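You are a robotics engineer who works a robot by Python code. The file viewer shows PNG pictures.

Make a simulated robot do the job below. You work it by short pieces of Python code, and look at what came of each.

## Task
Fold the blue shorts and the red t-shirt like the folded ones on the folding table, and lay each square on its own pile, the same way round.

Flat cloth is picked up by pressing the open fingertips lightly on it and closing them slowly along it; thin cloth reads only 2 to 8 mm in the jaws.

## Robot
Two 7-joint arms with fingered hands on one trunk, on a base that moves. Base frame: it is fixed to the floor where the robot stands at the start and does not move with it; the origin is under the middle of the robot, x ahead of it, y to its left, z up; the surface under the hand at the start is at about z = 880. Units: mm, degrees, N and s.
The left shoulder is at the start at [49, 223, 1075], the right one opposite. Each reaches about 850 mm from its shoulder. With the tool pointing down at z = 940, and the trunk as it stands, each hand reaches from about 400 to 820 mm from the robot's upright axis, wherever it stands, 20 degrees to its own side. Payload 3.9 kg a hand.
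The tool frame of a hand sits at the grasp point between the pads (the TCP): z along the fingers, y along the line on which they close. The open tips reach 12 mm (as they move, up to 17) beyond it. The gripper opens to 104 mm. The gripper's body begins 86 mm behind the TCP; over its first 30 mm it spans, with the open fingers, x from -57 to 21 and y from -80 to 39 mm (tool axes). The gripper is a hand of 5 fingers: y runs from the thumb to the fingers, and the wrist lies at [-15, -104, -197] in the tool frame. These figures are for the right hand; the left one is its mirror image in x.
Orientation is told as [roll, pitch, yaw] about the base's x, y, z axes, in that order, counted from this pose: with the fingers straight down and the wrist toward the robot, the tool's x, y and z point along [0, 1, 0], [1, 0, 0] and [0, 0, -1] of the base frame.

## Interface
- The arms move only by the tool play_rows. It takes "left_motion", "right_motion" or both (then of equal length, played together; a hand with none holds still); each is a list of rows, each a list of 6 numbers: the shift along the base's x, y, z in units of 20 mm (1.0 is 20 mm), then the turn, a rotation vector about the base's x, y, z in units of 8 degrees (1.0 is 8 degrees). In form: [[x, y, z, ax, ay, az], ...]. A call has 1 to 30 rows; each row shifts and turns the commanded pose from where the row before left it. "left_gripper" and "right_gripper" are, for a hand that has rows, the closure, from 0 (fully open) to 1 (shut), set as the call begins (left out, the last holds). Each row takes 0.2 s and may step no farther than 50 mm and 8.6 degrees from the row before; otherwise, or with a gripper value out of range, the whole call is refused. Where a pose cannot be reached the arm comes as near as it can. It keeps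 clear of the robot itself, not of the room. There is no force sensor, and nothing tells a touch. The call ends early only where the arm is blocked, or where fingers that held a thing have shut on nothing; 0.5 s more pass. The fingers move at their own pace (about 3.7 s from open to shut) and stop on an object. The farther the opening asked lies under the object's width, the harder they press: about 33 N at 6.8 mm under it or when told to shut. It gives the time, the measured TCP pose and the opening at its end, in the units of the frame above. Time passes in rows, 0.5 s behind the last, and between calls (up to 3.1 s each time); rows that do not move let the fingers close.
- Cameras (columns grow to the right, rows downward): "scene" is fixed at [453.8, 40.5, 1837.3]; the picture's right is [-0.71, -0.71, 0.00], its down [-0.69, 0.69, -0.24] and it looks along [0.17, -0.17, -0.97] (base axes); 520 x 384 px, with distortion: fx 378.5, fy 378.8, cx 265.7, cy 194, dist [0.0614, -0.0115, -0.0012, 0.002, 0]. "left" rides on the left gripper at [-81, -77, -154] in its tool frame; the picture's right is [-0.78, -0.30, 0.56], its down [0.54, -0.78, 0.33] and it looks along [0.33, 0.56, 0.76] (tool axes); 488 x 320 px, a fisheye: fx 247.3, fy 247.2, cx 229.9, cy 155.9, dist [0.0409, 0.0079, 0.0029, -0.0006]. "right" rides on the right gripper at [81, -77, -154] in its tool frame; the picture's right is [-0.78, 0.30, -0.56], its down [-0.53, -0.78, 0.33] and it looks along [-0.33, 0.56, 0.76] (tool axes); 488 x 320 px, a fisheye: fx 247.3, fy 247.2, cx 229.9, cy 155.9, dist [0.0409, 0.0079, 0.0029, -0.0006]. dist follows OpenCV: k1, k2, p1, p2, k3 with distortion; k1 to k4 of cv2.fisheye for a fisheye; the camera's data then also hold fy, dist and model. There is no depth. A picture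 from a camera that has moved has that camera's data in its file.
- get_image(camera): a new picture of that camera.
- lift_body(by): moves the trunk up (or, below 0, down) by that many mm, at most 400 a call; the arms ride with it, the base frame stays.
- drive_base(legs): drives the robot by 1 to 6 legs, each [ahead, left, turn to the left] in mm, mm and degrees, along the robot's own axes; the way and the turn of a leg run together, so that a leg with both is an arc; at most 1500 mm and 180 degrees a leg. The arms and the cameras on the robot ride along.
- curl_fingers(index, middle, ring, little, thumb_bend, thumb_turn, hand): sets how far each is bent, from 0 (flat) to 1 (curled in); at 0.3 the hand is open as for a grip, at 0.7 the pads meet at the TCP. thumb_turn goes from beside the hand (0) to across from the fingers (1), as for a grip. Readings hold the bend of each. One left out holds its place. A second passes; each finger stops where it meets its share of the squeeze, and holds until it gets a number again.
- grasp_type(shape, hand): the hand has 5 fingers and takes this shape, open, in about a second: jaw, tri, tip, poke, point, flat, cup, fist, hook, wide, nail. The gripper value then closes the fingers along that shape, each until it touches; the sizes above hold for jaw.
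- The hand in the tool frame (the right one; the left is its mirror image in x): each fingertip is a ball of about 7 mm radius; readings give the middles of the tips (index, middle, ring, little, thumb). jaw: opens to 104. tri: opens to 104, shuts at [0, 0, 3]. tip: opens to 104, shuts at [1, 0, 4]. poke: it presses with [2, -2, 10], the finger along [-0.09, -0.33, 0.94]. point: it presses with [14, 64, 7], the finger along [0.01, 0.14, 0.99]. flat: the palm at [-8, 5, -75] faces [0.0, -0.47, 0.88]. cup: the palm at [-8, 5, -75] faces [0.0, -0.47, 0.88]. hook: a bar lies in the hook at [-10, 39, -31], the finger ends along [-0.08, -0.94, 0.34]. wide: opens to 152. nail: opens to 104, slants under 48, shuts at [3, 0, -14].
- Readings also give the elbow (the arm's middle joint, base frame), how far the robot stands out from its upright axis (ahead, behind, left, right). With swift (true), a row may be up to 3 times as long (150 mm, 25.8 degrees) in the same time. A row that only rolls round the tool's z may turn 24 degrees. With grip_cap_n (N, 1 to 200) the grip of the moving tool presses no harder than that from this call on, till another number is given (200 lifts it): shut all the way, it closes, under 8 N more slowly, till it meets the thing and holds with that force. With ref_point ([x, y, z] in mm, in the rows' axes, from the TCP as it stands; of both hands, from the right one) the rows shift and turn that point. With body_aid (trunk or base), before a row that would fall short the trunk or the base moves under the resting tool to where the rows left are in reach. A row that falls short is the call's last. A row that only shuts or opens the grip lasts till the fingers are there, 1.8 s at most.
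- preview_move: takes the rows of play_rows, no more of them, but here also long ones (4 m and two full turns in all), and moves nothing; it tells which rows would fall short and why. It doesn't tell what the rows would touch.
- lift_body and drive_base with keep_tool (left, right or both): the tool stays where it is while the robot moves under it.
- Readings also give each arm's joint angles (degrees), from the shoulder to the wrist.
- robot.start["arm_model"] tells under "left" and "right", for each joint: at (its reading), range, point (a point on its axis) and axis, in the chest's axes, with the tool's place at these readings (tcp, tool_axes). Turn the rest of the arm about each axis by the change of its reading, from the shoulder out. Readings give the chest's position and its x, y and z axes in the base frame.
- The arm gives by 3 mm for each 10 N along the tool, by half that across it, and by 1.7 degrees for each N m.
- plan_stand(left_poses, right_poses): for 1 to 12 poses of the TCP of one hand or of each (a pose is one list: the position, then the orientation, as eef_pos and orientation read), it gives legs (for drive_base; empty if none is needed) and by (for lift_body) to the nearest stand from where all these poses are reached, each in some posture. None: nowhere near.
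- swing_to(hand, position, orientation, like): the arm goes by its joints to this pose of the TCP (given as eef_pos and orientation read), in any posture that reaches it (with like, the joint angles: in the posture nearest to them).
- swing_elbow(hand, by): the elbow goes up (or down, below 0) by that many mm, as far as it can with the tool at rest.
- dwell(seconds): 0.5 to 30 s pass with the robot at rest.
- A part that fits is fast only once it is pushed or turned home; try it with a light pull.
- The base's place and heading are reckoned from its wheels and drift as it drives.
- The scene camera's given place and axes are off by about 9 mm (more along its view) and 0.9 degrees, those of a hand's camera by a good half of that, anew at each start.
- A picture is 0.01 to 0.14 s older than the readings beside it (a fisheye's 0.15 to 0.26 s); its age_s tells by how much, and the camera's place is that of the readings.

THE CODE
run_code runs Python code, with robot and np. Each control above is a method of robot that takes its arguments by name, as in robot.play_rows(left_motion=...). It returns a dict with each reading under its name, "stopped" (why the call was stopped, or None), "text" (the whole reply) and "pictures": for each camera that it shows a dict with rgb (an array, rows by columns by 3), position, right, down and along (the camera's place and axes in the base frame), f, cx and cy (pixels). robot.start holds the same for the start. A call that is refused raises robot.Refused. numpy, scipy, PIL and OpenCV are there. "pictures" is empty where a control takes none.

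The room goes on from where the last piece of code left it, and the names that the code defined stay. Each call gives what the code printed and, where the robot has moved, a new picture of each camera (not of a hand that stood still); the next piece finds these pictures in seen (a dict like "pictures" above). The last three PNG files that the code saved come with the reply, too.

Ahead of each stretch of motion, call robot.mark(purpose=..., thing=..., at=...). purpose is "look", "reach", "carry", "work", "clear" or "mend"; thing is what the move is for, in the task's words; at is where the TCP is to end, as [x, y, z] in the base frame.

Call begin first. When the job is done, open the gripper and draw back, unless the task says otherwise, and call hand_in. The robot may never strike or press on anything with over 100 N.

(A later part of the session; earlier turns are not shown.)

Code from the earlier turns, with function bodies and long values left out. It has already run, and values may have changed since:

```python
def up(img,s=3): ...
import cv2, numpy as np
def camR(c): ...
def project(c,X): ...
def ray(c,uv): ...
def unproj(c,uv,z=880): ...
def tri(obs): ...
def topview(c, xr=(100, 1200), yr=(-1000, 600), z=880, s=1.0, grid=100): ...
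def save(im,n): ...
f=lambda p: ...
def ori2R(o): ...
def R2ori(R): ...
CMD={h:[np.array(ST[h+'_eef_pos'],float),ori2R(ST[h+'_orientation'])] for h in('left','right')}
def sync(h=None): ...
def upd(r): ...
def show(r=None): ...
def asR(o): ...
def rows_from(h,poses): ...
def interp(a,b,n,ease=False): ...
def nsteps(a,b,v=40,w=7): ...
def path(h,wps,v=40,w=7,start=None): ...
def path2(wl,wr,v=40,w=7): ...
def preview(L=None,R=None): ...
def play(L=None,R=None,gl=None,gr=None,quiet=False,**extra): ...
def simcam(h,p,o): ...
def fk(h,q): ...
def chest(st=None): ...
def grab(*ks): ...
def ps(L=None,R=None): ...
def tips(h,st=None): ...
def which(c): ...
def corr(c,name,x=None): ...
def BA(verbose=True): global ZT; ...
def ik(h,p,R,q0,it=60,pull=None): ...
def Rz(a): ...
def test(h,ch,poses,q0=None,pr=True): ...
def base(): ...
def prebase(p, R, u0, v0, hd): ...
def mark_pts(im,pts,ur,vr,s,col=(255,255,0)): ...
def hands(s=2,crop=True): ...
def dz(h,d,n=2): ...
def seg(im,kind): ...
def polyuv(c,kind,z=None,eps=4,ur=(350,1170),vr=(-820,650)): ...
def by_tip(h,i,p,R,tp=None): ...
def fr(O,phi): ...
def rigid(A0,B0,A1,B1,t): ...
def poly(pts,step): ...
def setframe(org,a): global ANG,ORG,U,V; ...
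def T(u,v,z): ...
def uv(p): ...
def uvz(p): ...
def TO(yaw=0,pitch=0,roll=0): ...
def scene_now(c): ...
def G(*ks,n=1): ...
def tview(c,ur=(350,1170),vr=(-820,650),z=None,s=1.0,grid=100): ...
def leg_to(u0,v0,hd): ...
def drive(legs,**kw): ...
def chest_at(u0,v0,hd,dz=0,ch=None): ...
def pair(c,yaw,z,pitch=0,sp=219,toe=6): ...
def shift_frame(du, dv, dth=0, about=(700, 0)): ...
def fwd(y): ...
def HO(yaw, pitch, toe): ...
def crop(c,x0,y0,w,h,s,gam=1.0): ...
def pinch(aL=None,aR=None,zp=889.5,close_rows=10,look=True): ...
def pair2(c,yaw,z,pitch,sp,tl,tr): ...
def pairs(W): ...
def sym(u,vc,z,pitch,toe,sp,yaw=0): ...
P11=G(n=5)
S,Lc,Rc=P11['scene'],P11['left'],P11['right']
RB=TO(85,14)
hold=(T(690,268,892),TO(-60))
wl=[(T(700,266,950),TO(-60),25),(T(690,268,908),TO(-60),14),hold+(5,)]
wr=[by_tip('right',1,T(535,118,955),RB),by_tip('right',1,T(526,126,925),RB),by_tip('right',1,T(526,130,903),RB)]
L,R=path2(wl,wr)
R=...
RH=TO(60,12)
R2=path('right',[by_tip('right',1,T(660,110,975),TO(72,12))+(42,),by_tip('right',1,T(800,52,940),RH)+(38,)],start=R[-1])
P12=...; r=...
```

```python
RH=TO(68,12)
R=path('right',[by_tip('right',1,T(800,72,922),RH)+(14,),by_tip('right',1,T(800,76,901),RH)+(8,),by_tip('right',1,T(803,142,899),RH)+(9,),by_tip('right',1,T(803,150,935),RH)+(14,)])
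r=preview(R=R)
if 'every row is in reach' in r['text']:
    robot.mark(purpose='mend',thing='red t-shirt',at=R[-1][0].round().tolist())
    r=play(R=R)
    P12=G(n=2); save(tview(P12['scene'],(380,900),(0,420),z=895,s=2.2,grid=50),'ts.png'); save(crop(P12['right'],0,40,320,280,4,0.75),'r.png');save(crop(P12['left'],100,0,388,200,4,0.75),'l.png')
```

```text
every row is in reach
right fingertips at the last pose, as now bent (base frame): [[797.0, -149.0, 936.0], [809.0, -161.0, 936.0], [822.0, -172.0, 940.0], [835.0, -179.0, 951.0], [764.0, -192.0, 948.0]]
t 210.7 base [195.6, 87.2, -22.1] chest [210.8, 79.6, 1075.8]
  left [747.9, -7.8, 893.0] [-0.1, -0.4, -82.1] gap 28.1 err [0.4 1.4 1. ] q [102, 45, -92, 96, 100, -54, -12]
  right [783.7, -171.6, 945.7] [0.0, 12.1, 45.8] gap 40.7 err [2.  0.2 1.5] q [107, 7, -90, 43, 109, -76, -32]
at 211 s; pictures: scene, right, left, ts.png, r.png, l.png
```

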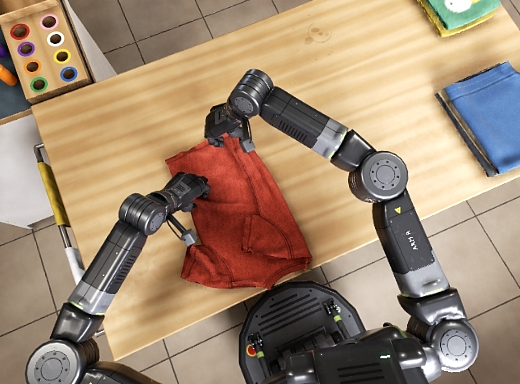

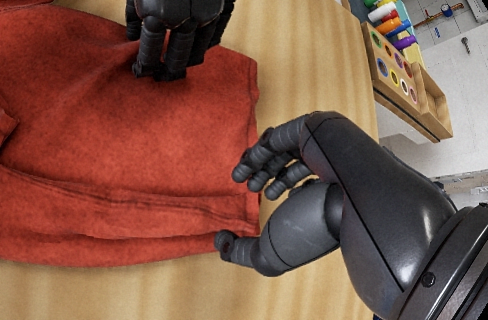

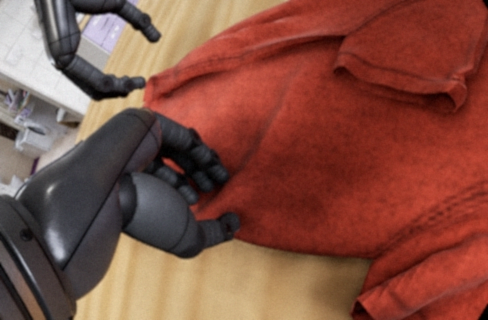

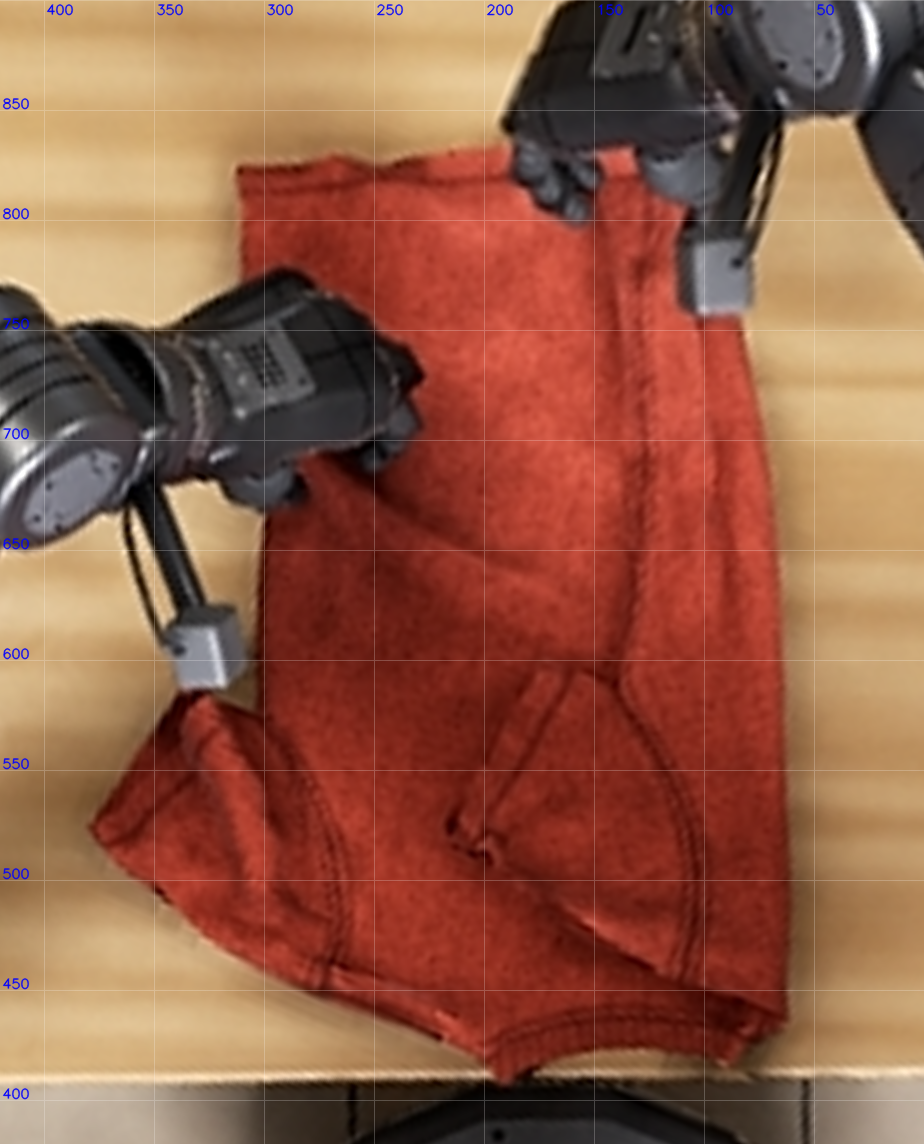

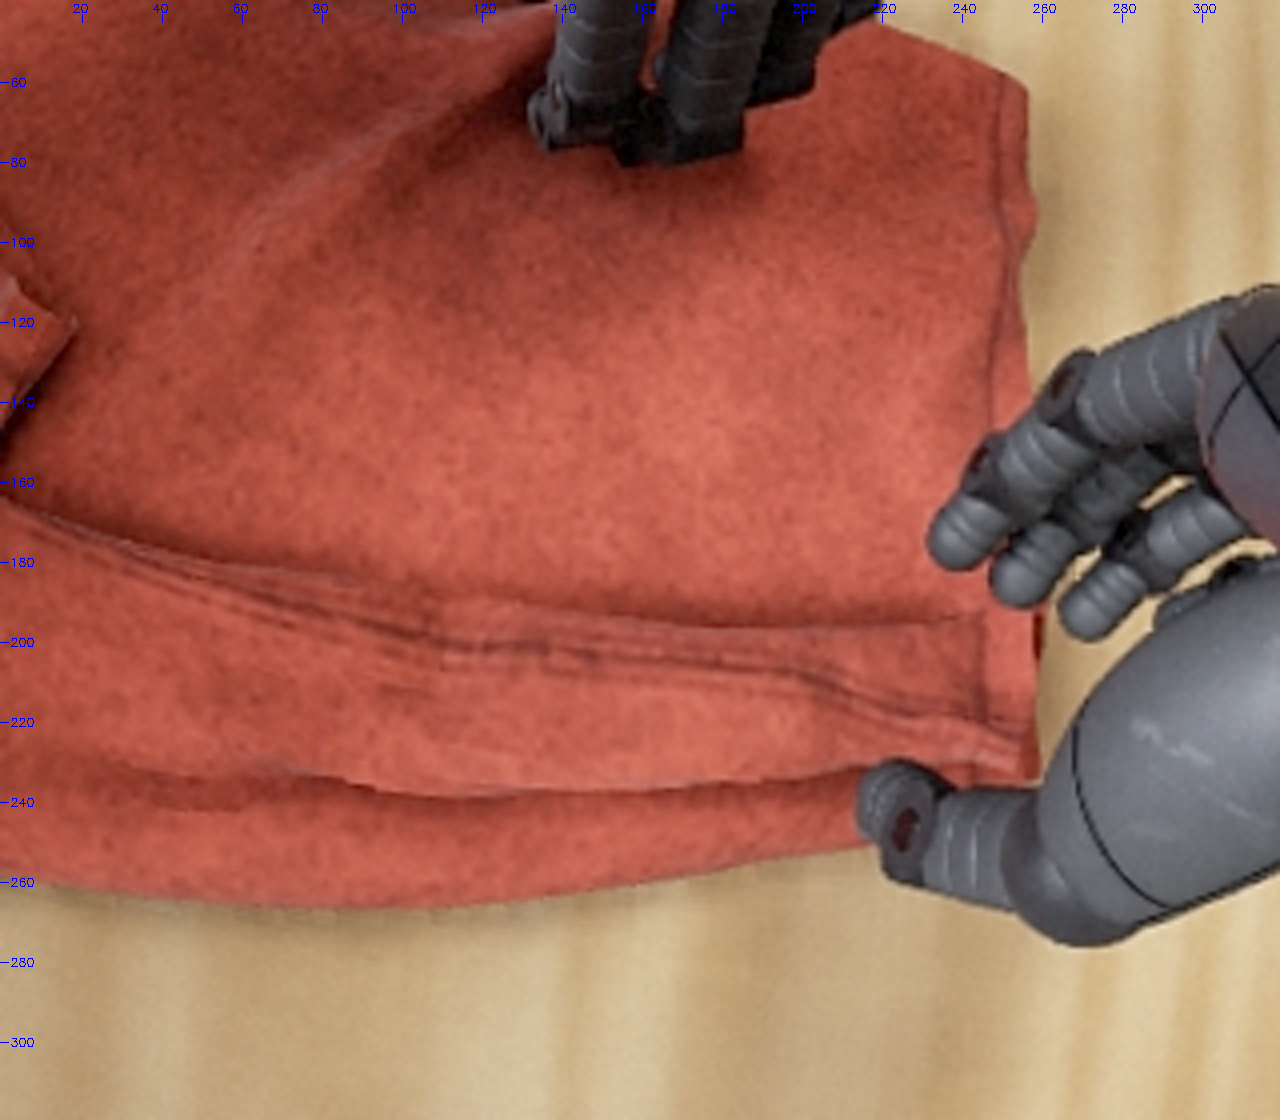

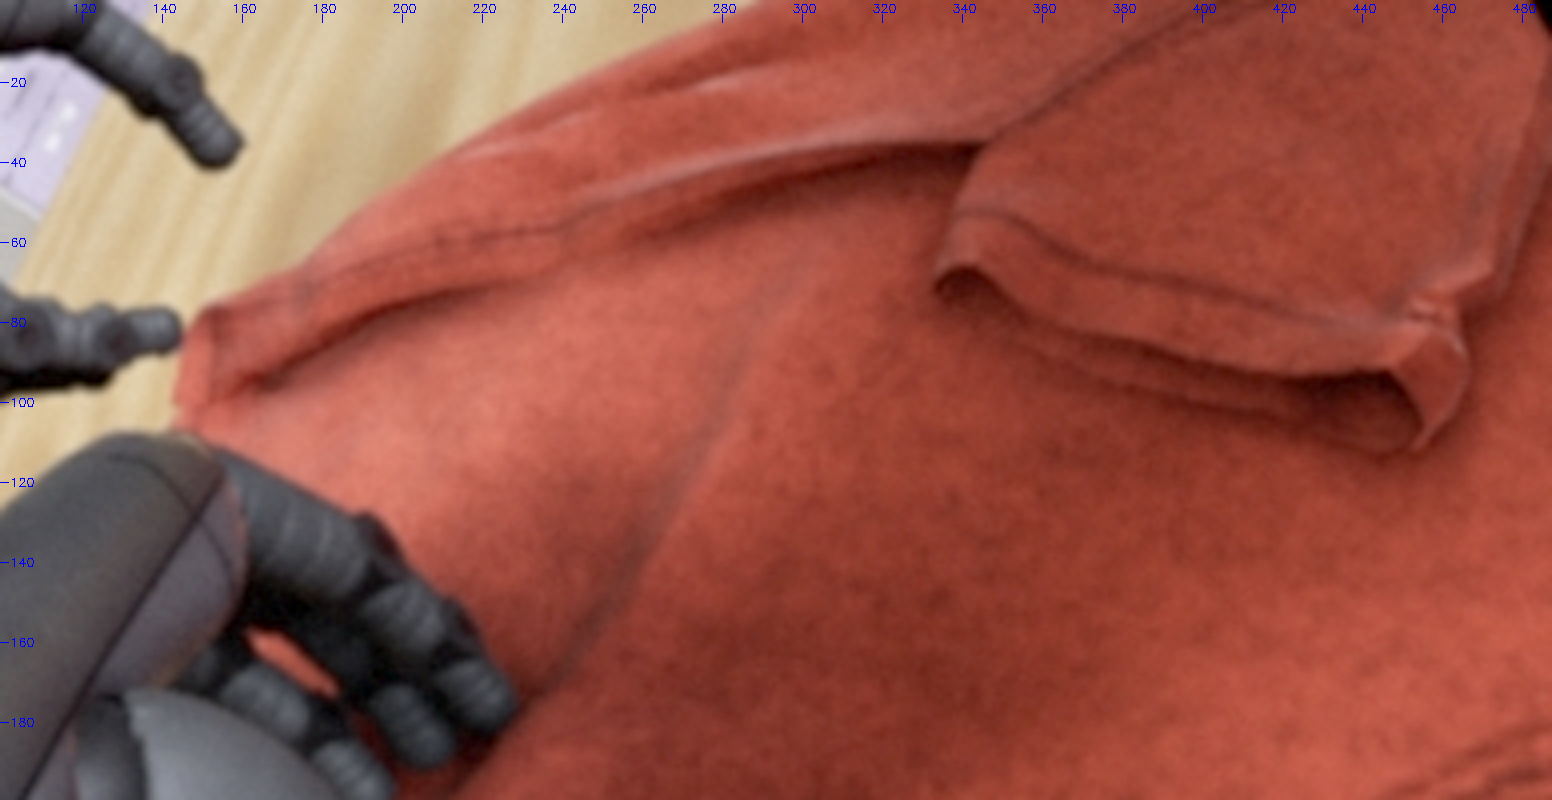

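```python
gl_=np.array([521,372]); yl=-78; gr_=np.array([812,302]); yr=45
hl=(T(*(gl_-[0,40]),965),TO(yl)); hr=(T(*(gr_-[0,40]),965),TO(yr))
L,R=path2([(T(688,270,935),TO(-60),18),hl],[(T(795,150,960),TO(62,8)),hr],v=32)
r=preview(L,R)
if 'every row is in reach' in r['text']:
    robot.mark(purpose='reach',thing='red t-shirt',at=T(*gr_,890).round().tolist())
    r=play(L,R,gl=0.62,gr=0.62,quiet=True)
    r=drive([[0,42,0]])
P13=hands(); P13=G(n=2)
ur,vr=(400,900),(40,420)
save(np.hstack([mark_pts(tview(P13[k],ur,vr,z=890,s=1.35,grid=50),[gl_,gr_],ur,vr,1.35) for k in('scene','left','right')]),'t.png')
```

```text
every row is in reach
left fingertips at the last pose, as now bent (base frame): [[606.0, 95.0, 961.0], [623.0, 91.0, 962.0], [639.0, 93.0, 964.0], [654.0, 90.0, 977.0], [619.0, 132.0, 963.0]]
right fingertips at the last pose, as now bent (base frame): [[881.0, -45.0, 962.0], [889.0, -60.0, 962.0], [895.0, -76.0, 966.0], [903.0, -88.0, 978.0], [834.0, -72.0, 963.0]]
t 215.3 base [212.5, 121.1, -22.3] chest [226.1, 119.7, 1076.6]
  left [631.4, 152.3, 965.9] [0.0, -0.2, -100.2] gap 41.0 err [0. 0. 0.] q [108, 69, -82, 123, 116, -68, -24]
  right [874.9, -22.6, 966.4] [0.0, 0.2, 23.1] gap 40.7 err [0. 0. 0.] q [109, -8, -95, 34, 104, -59, -4]
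  stand uv [145.1 188.4] -0.3
at 215 s; pictures: scene, right, left, h.png, t.png
```

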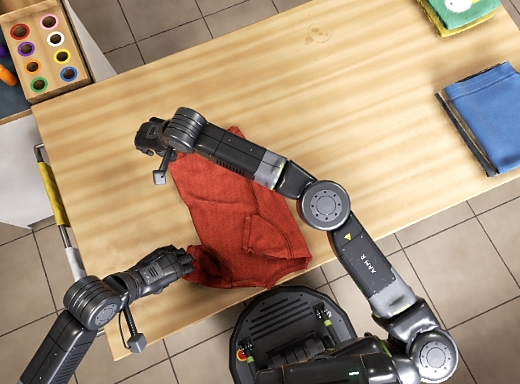

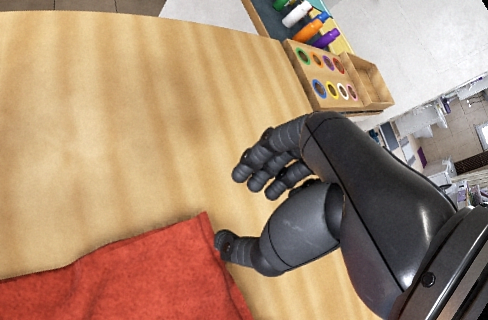

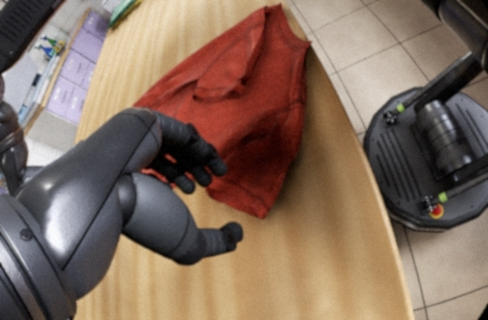

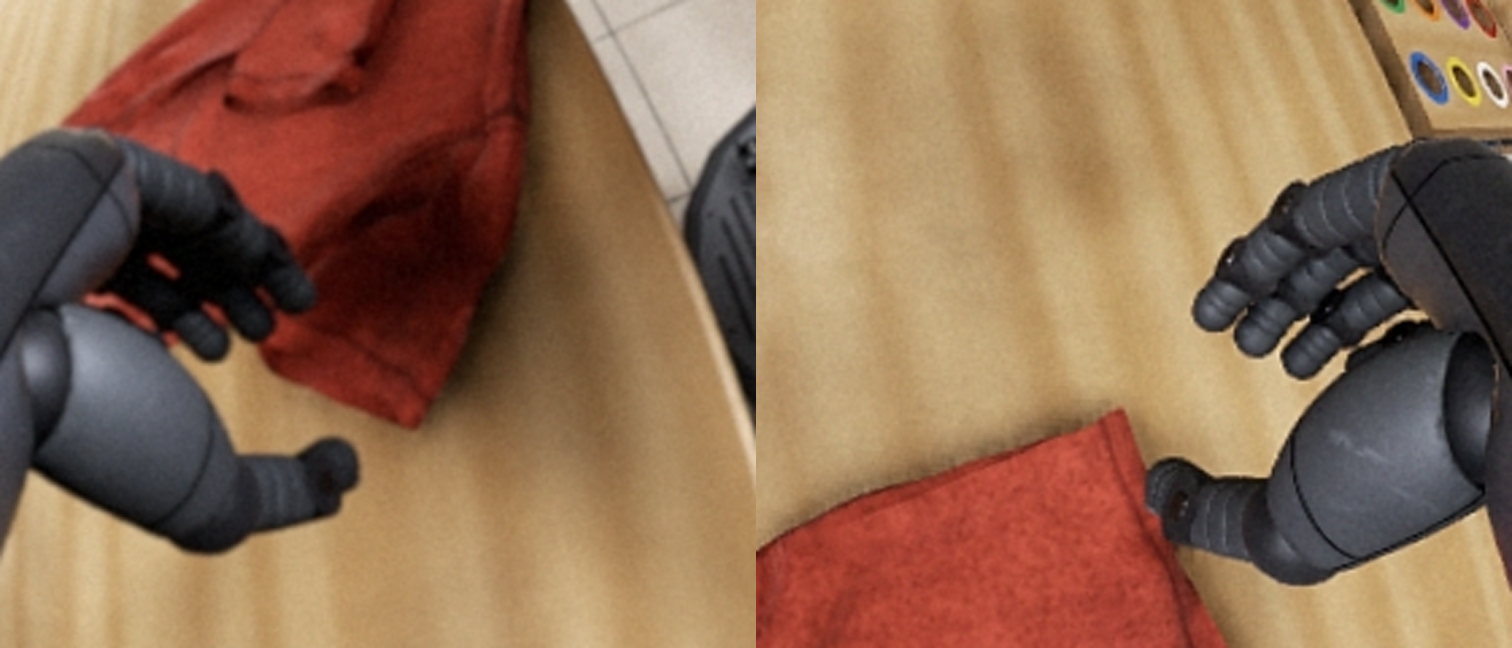

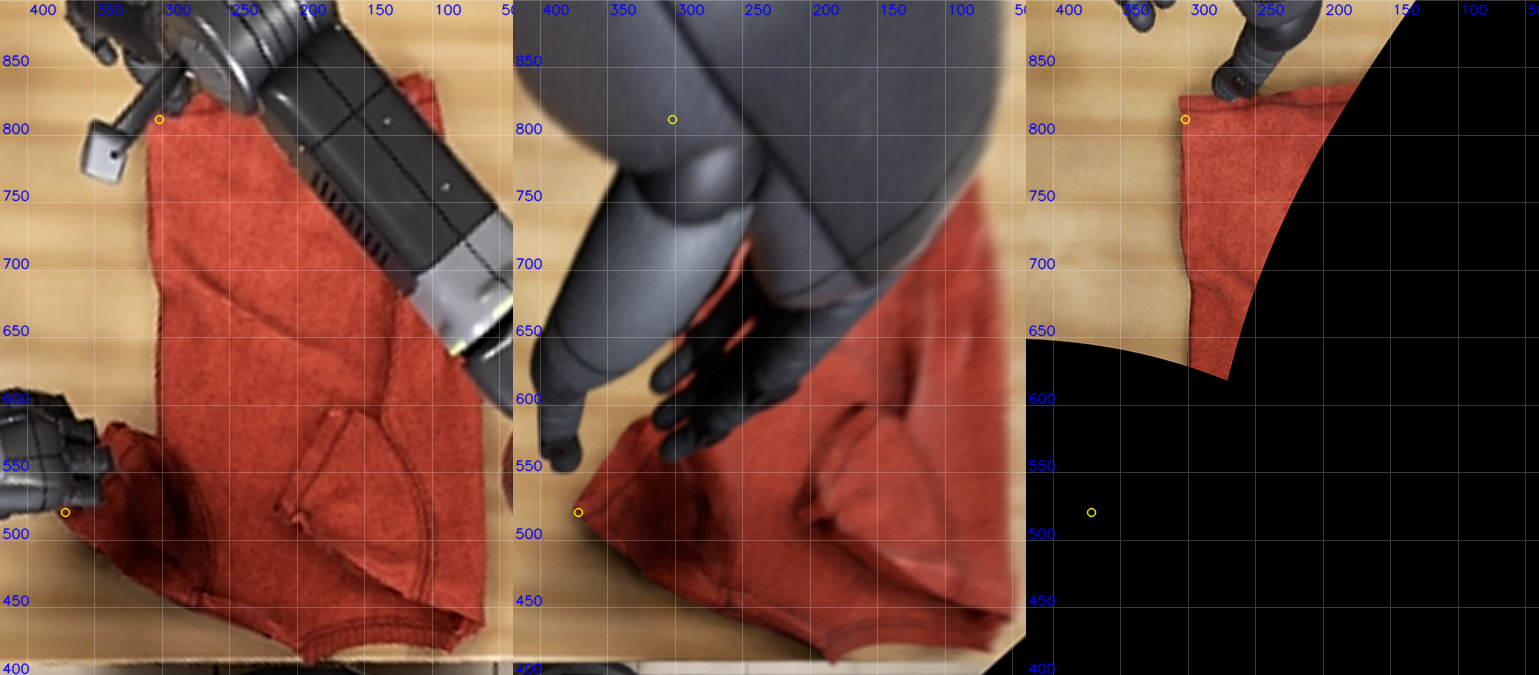

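```python
gl_=np.array([521,369]); gr_=np.array([816,298])
r=pinch((T(*gl_,0),TO(yl)),(T(*gr_,0),TO(yr)),close_rows=9)
if r:
    robot.mark(purpose='work',thing='red t-shirt',at=T(523,115,918).round().tolist())
    L=interp(CMD['left'],(T(521,335,937),TO(yl)),5,True); R=interp(CMD['right'],(T(816,284,921),TO(50,-10)),5,True)
    r=play(L,R)
    P13=hands(); save(tview(P13['scene'],(380,900),(0,420),z=893,s=2.2,grid=50),'ts.png')
```

```text
every row is in reach
left fingertips at the last pose, as now bent (base frame): [[618.0, 122.0, 885.0], [635.0, 119.0, 885.0], [650.0, 116.0, 888.0], [665.0, 112.0, 901.0], [633.0, 174.0, 887.0]]
right fingertips at the last pose, as now bent (base frame): [[897.0, -13.0, 885.0], [905.0, -28.0, 885.0], [911.0, -44.0, 889.0], [919.0, -56.0, 901.0], [850.0, -40.0, 886.0]]
t 217.1 base [212.5, 121.0, -22.3] chest [224.7, 119.6, 1076.8]
  left [628.2, 147.5, 892.3] [0.2, -0.6, -100.2] gap 40.3 err [-0.5 -0.3  2.8] q [98, 70, -86, 126, 108, -58, -26]
  right [874.8, -28.5, 892.3] [0.0, 0.2, 23.1] gap 41.0 err [-0.8  0.1  2.8] q [102, -6, -96, 38, 99, -52, -2]
t 221.1 base [212.5, 121.0, -22.3] chest [224.8, 119.4, 1076.6]
  left [628.3, 147.6, 893.0] [0.2, -0.2, -100.1] gap 0.0 err [-0.4 -0.2  3. ] q [98, 70, -86, 126, 107, -59, -26]
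  right [874.9, -28.5, 892.5] [0.0, 0.2, 23.1] gap 0.0 err [-0.7  0.1  2.5] q [102, -6, -96, 38, 99, -52, -2]
t 223.3 base [212.5, 121.0, -22.3] chest [226.3, 118.7, 1075.7]
  left [615.6, 115.6, 936.7] [0.0, 0.0, -100.2] gap 0.0 err [-0.3 -0.7 -0.3] q [106, 64, -85, 126, 110, -62, -17]
  right [870.4, -41.8, 920.2] [-0.1, -9.8, 28.0] gap 0.0 err [ 0.1 -0.3 -0.8] q [103, 6, -93, 54, 96, -43, -2]
at 223 s; pictures: scene, right, left, h0.png, h.png, ts.png
```

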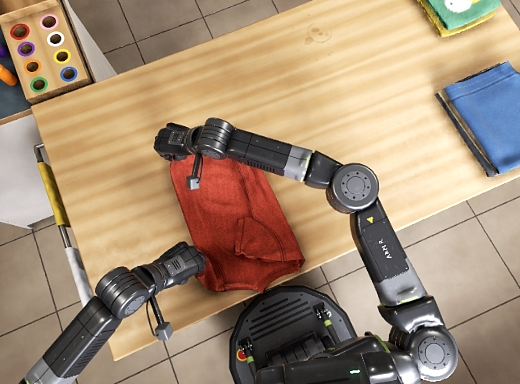

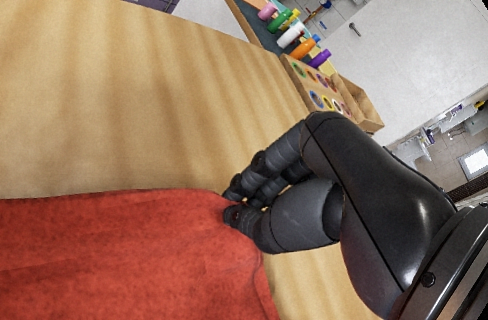

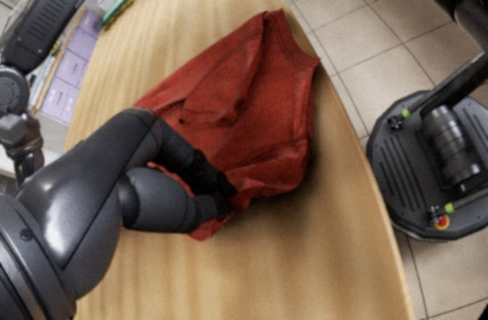

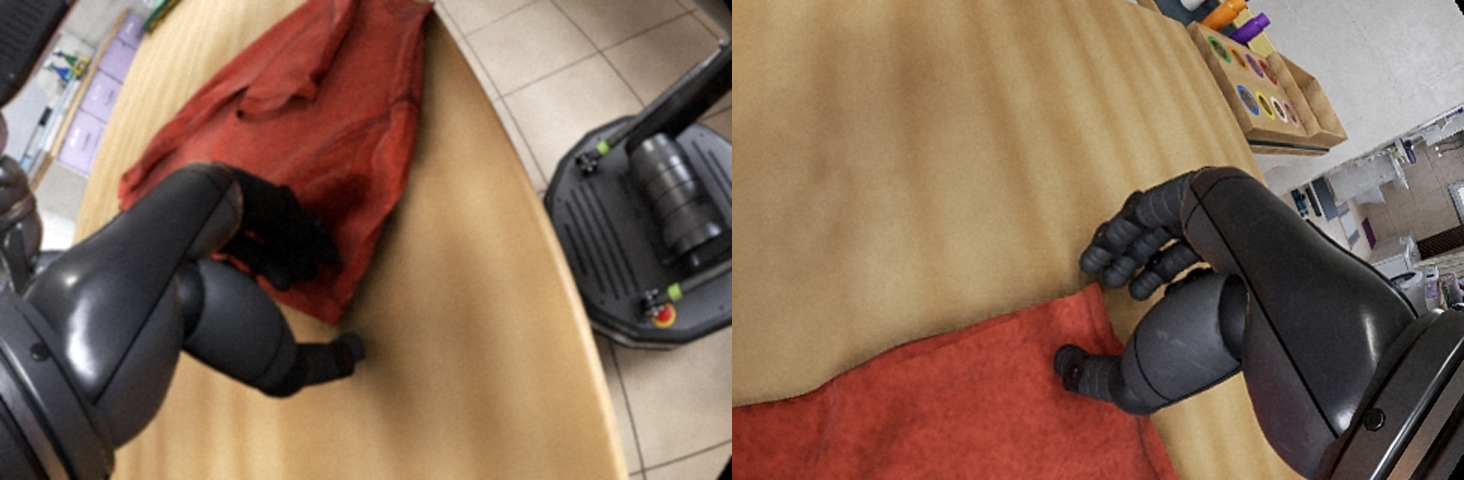

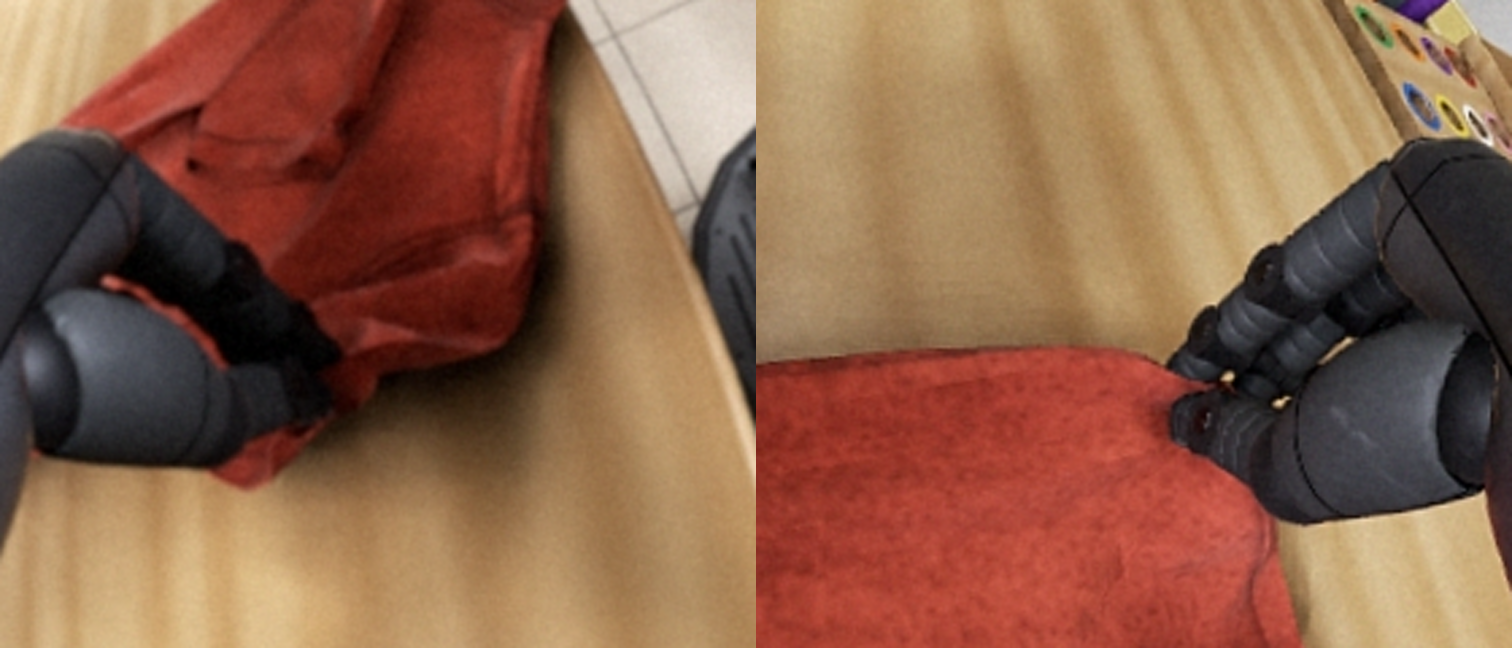

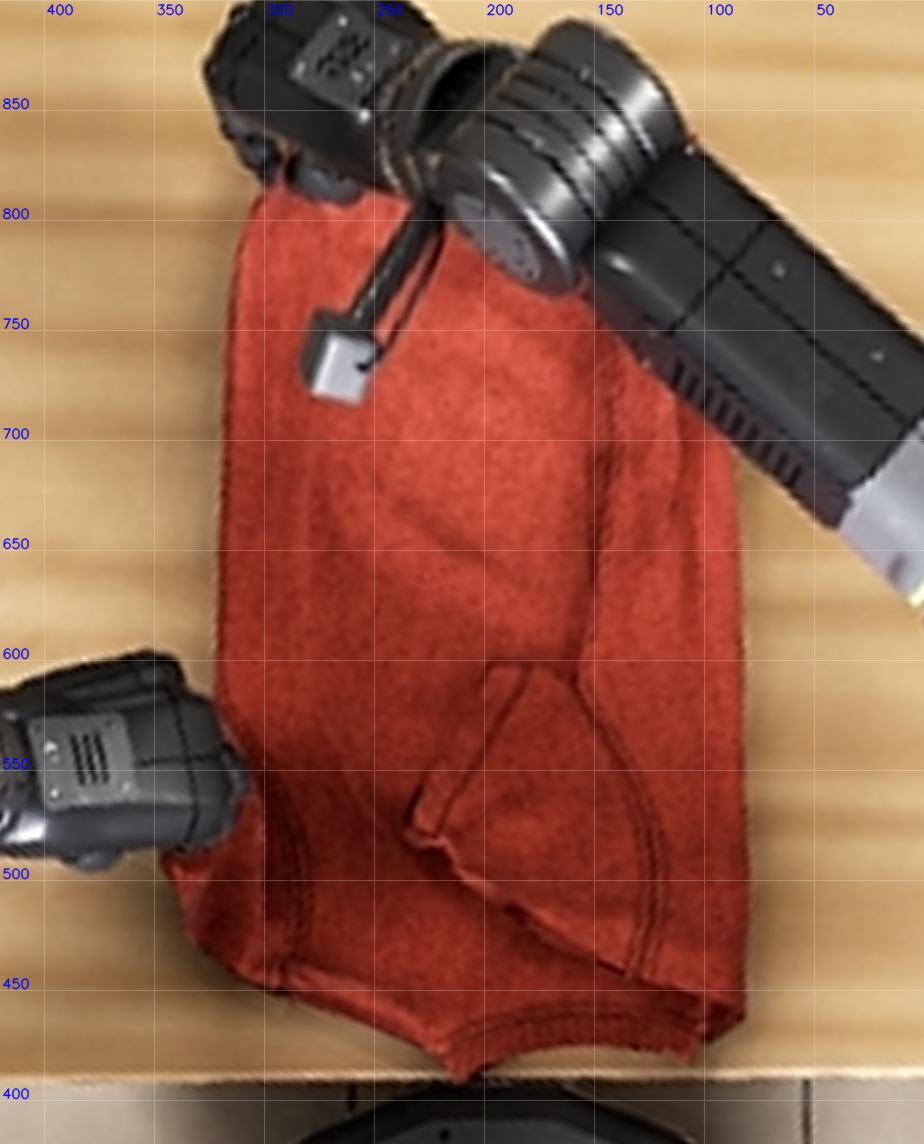

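```python
wl=[(T(522,255,972),TO(yl,4),20),(T(523,155,928),TO(yl,14),14)]
wr=[(T(816,258,926),TO(55,-22)),(T(816,224,912),TO(60,-36))]
L,R=path2(wl,wr)
r=preview(L,R)
if 'every row is in reach' in r['text']:
    r=play(L,R)
    P13=hands(); save(tview(P13['scene'],(380,900),(0,420),z=893,s=2.2,grid=50),'ts.png')
    ur,vr=(400,900),(40,340)
    save(np.hstack([tview(P13[k],ur,vr,z=890,s=1.9,grid=25) for k in('left','right')]),'t.png')
```

```text
every row is in reach
left fingertips at the last pose, as now bent (base frame): [[543.0, -52.0, 923.0], [560.0, -54.0, 924.0], [577.0, -56.0, 928.0], [590.0, -63.0, 939.0], [552.0, -46.0, 926.0]]
right fingertips at the last pose, as now bent (base frame): [[848.0, -89.0, 910.0], [859.0, -104.0, 909.0], [865.0, -119.0, 911.0], [870.0, -133.0, 922.0], [845.0, -99.0, 905.0]]
t 227.0 base [212.5, 121.0, -22.3] chest [225.7, 117.1, 1076.6]
  left [549.9, -51.5, 928.3] [0.1, 13.9, -99.9] gap 0.0 err [-0.5 -0.1  0.3] q [113, 21, -92, 111, 99, -66, 12]
  right [848.6, -97.4, 911.3] [0.4, -35.9, 37.7] gap 0.0 err [ 0.7 -0.2 -0.7] q [82, 24, -72, 70, 109, -28, -39]
at 227 s; pictures: scene, right, left, h.png, ts.png, t.png
```

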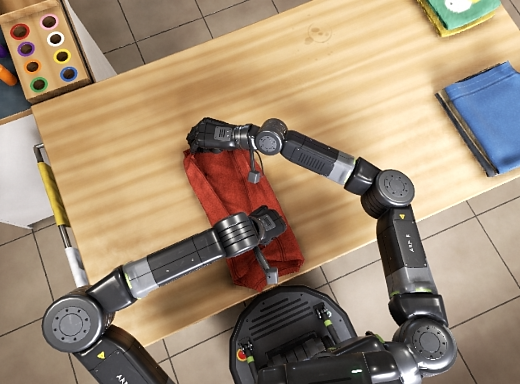

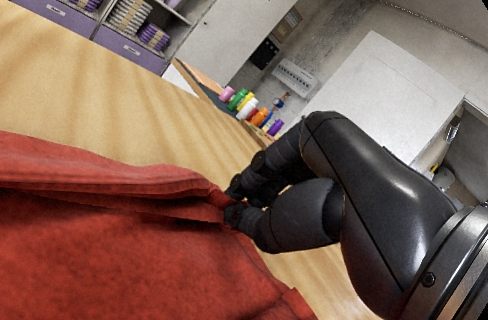

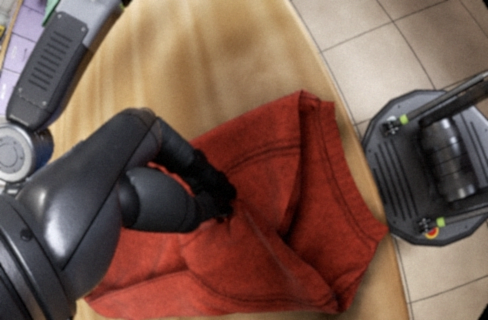

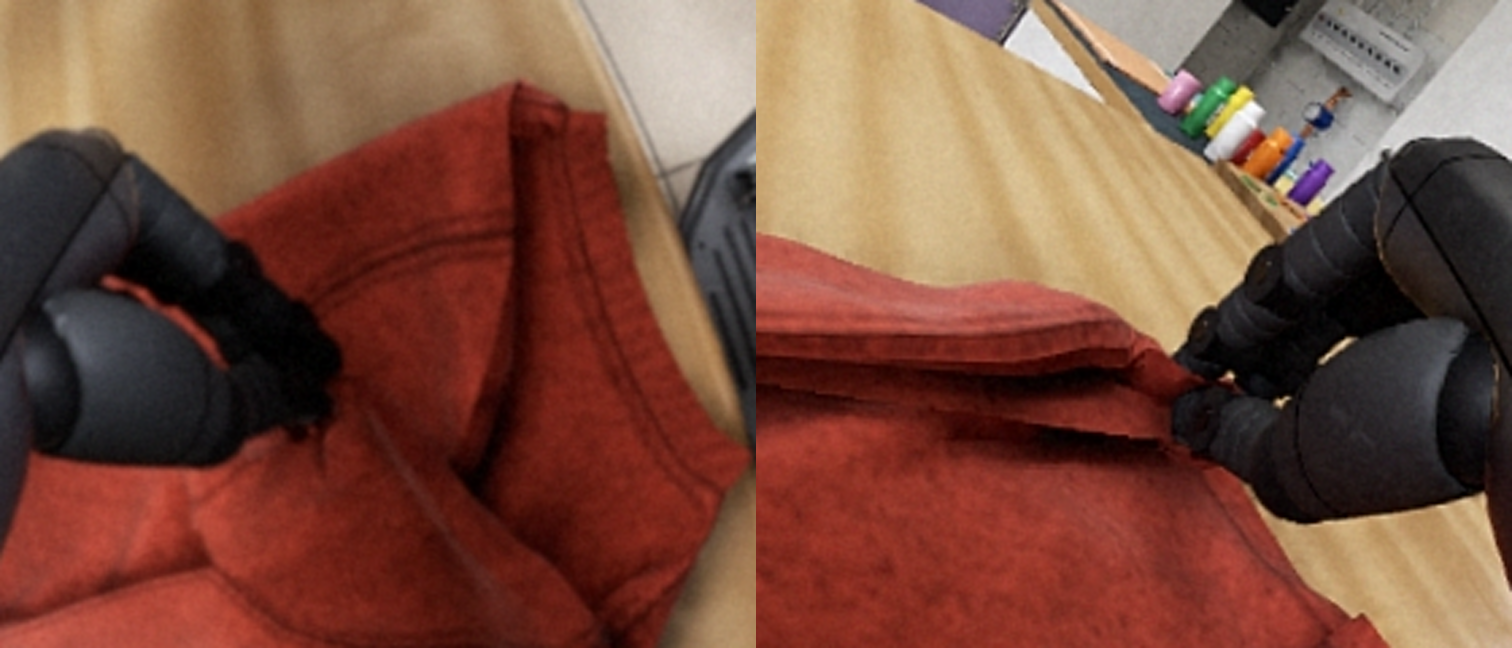

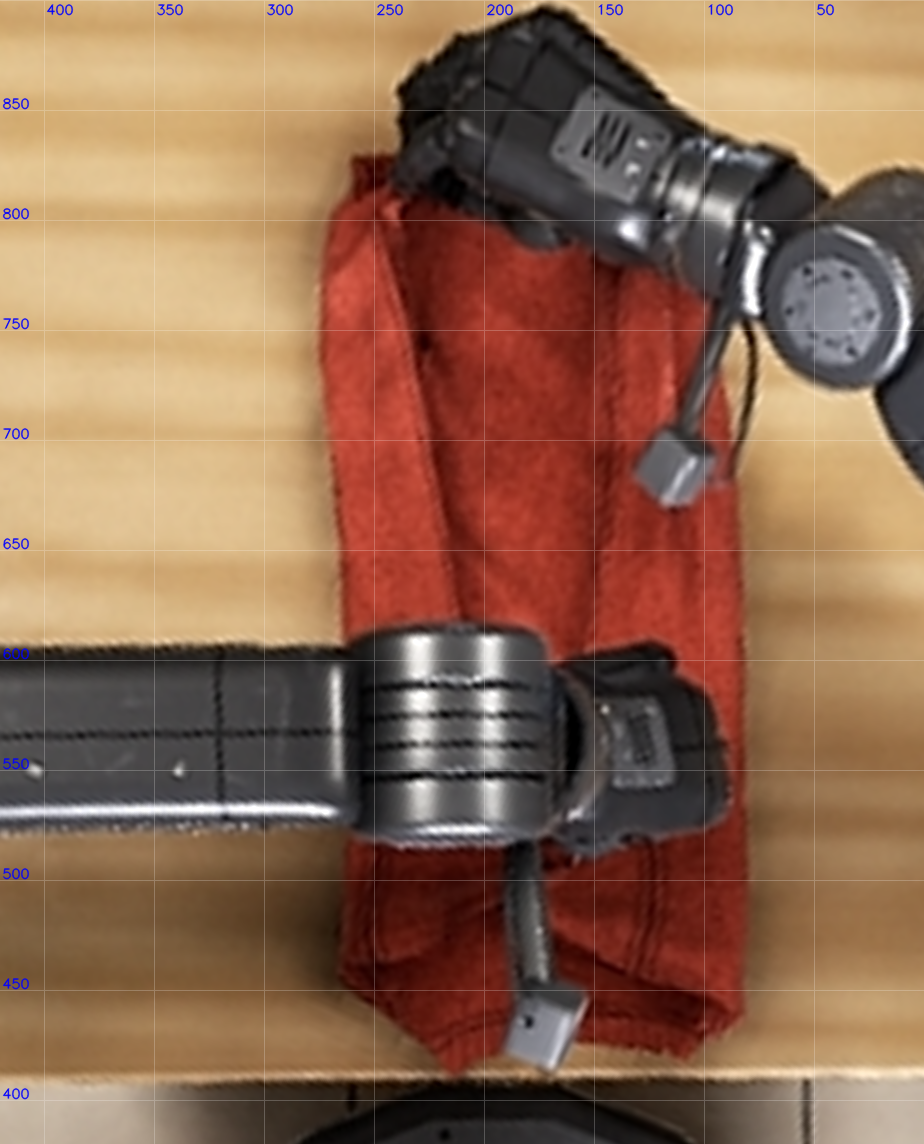

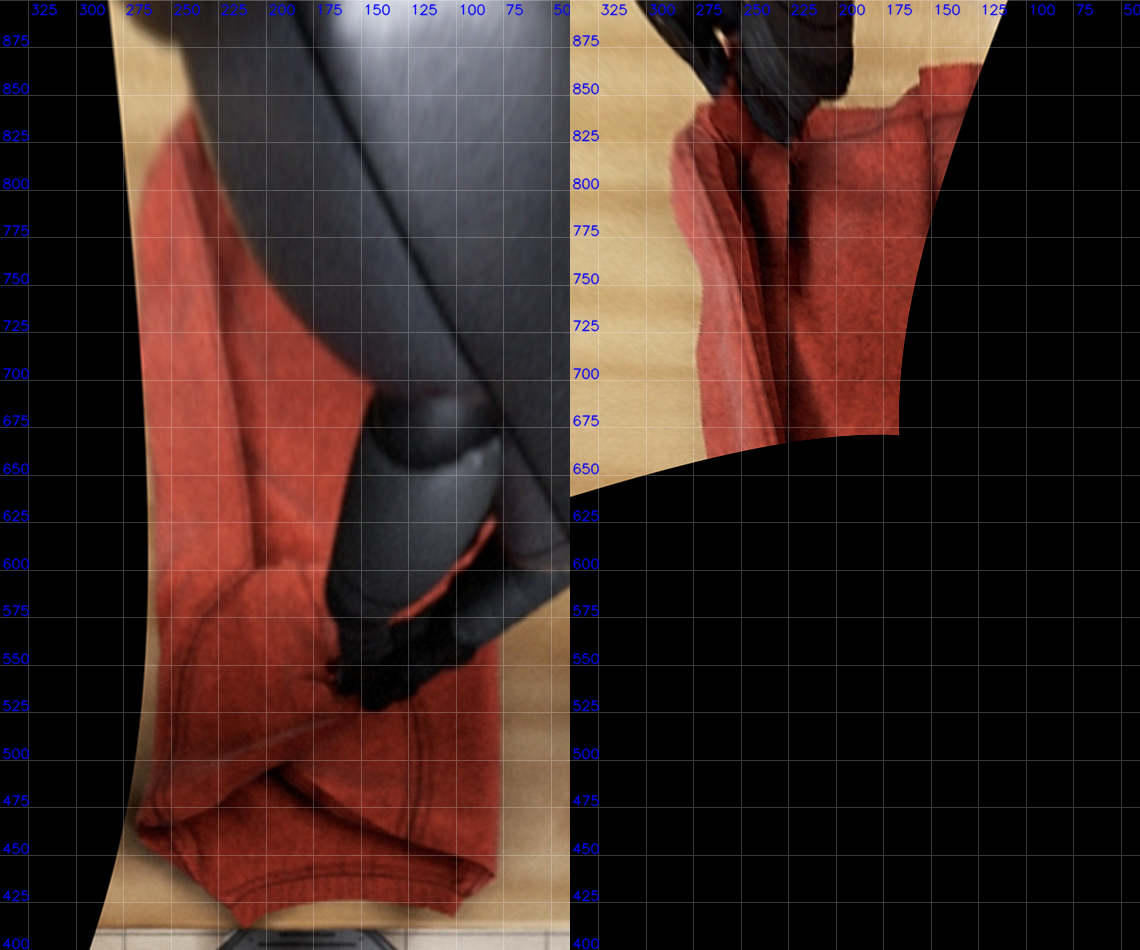

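```python
import inspect
show()
Pn=hands(1.5,False)
ur=(380,900); vr=(-20,380)
im=tview(Pn['scene'],ur,vr,s=2,grid=50); save(im,'t.png')
save(up(Pn['scene']['rgb'],2),'s.png')
for h in('left','right'): print(h,uvz(CMD[h][0]))
```

```text
t 227.0 base [212.5, 121.0, -22.3] chest [225.7, 117.1, 1076.6]
  left [549.9, -51.5, 928.3] [0.1, 13.9, -99.9] gap 0.0 err [-0.5 -0.1  0.3] q [113, 21, -92, 111, 99, -66, 12]
  right [848.6, -97.4, 911.3] [0.4, -35.9, 37.7] gap 0.0 err [ 0.7 -0.2 -0.7] q [82, 24, -72, 70, 109, -28, -39]
left [523. 155. 928.]
right [816. 224. 912.]
at 227 s; pictures: h.png, t.png, s.png
```

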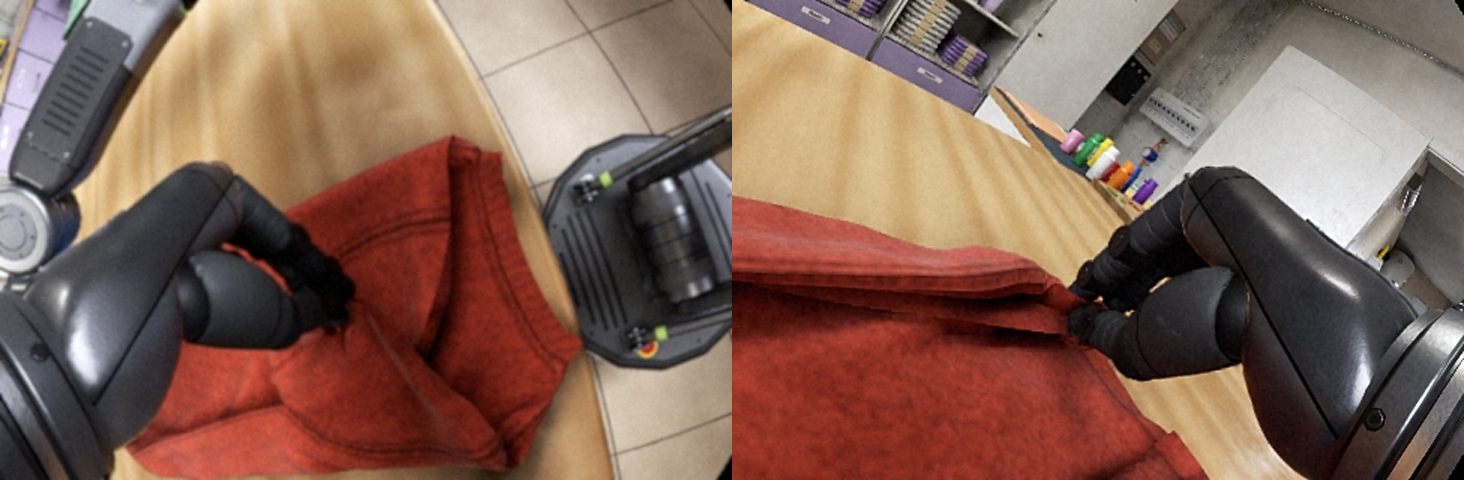

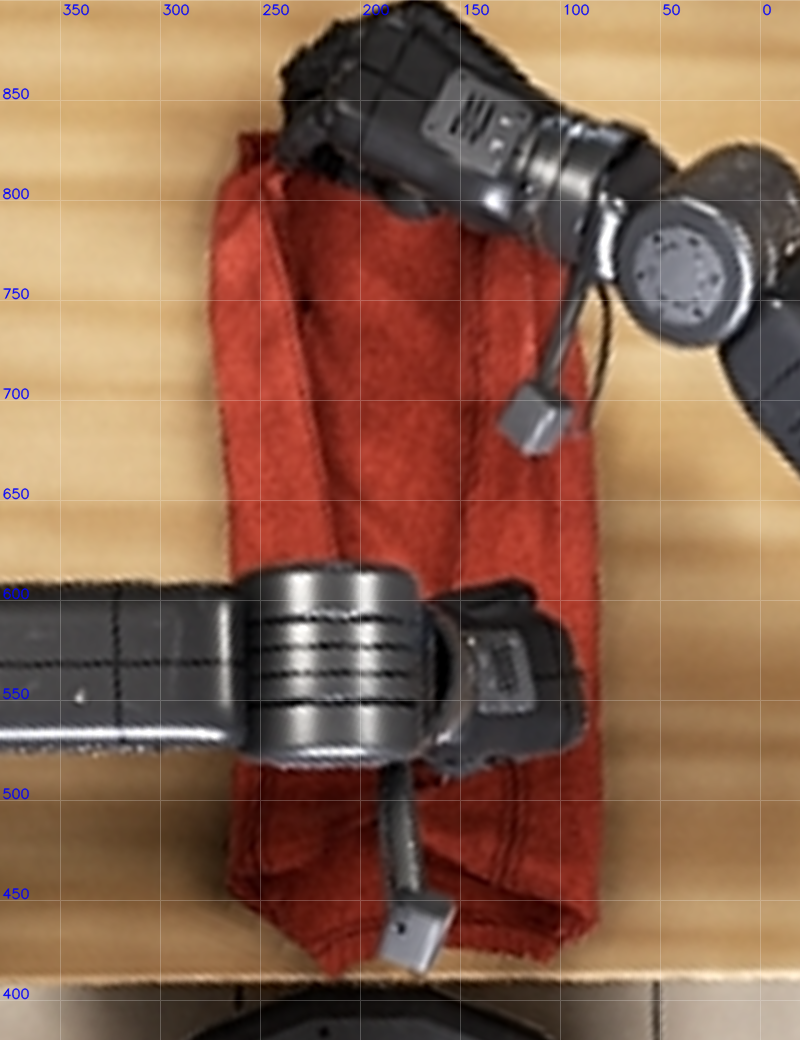

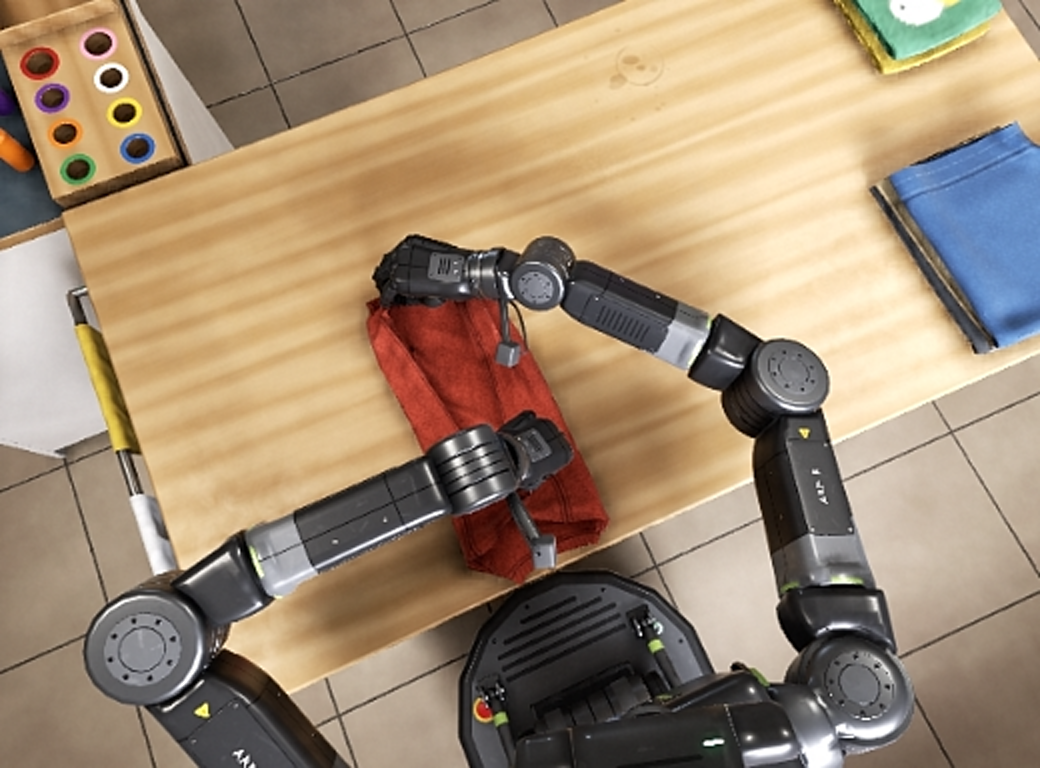

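```python
aL=(T(523,132,920),TO(-78,14)); aR=(T(817,194,911),TO(60,-36))
robot.mark(purpose='work',thing='red t-shirt',at=[float(x) for x in aL[0]])
L=interp(CMD['left'],aL,4,True); R=interp(CMD['right'],aR,4,True)
r=preview(L,R)
if 'every row is in reach' in r['text']:
    play(L,R)
Pn=hands(1.5,False)
im=tview(Pn['scene'],ur,vr,s=2,grid=50); save(im,'t.png')
print(polyuv(Pn['scene'],'red',eps=2)[0].tolist())
```

```text
every row is in reach
left fingertips at the last pose, as now bent (base frame): [[534.0, -73.0, 915.0], [551.0, -76.0, 915.0], [568.0, -77.0, 920.0], [582.0, -85.0, 931.0], [543.0, -68.0, 918.0]]
right fingertips at the last pose, as now bent (base frame): [[837.0, -117.0, 909.0], [849.0, -132.0, 908.0], [855.0, -147.0, 910.0], [859.0, -162.0, 921.0], [834.0, -128.0, 905.0]]
t 228.2 base [212.5, 121.0, -22.3] chest [225.4, 116.7, 1076.6]
  left [540.8, -73.0, 919.9] [0.1, 14.0, -99.9] gap 0.0 err [-0.9 -0.3 -0.1] q [112, 17, -92, 108, 97, -65, 14]
  right [837.4, -125.2, 910.4] [0.4, -35.9, 37.7] gap 0.0 err [-0.2  0.2 -0.6] q [80, 27, -69, 70, 111, -31, -42]
[[837, 246], [834, 249], [803, 249], [787, 259], [754, 263], [647, 254], [607, 254], [604, 239], [606, 228], [612, 219], [617, 171], [610, 142], [598, 135], [607, 94], [603, 89], [596, 89], [590, 84], [599, 80], [671, 82], [687, 98], [693, 97], [709, 85], [759, 95], [781, 96], [784, 93], [785, 104], [793, 121], [793, 130], [789, 135], [790, 145], [804, 162], [806, 176], [810, 180], [815, 196], [818, 197], [818, 208], [825, 210], [839, 203], [850, 208], [848, 218], [835, 227]]
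at 229 s; pictures: scene, right, left, h.png, t.png
```

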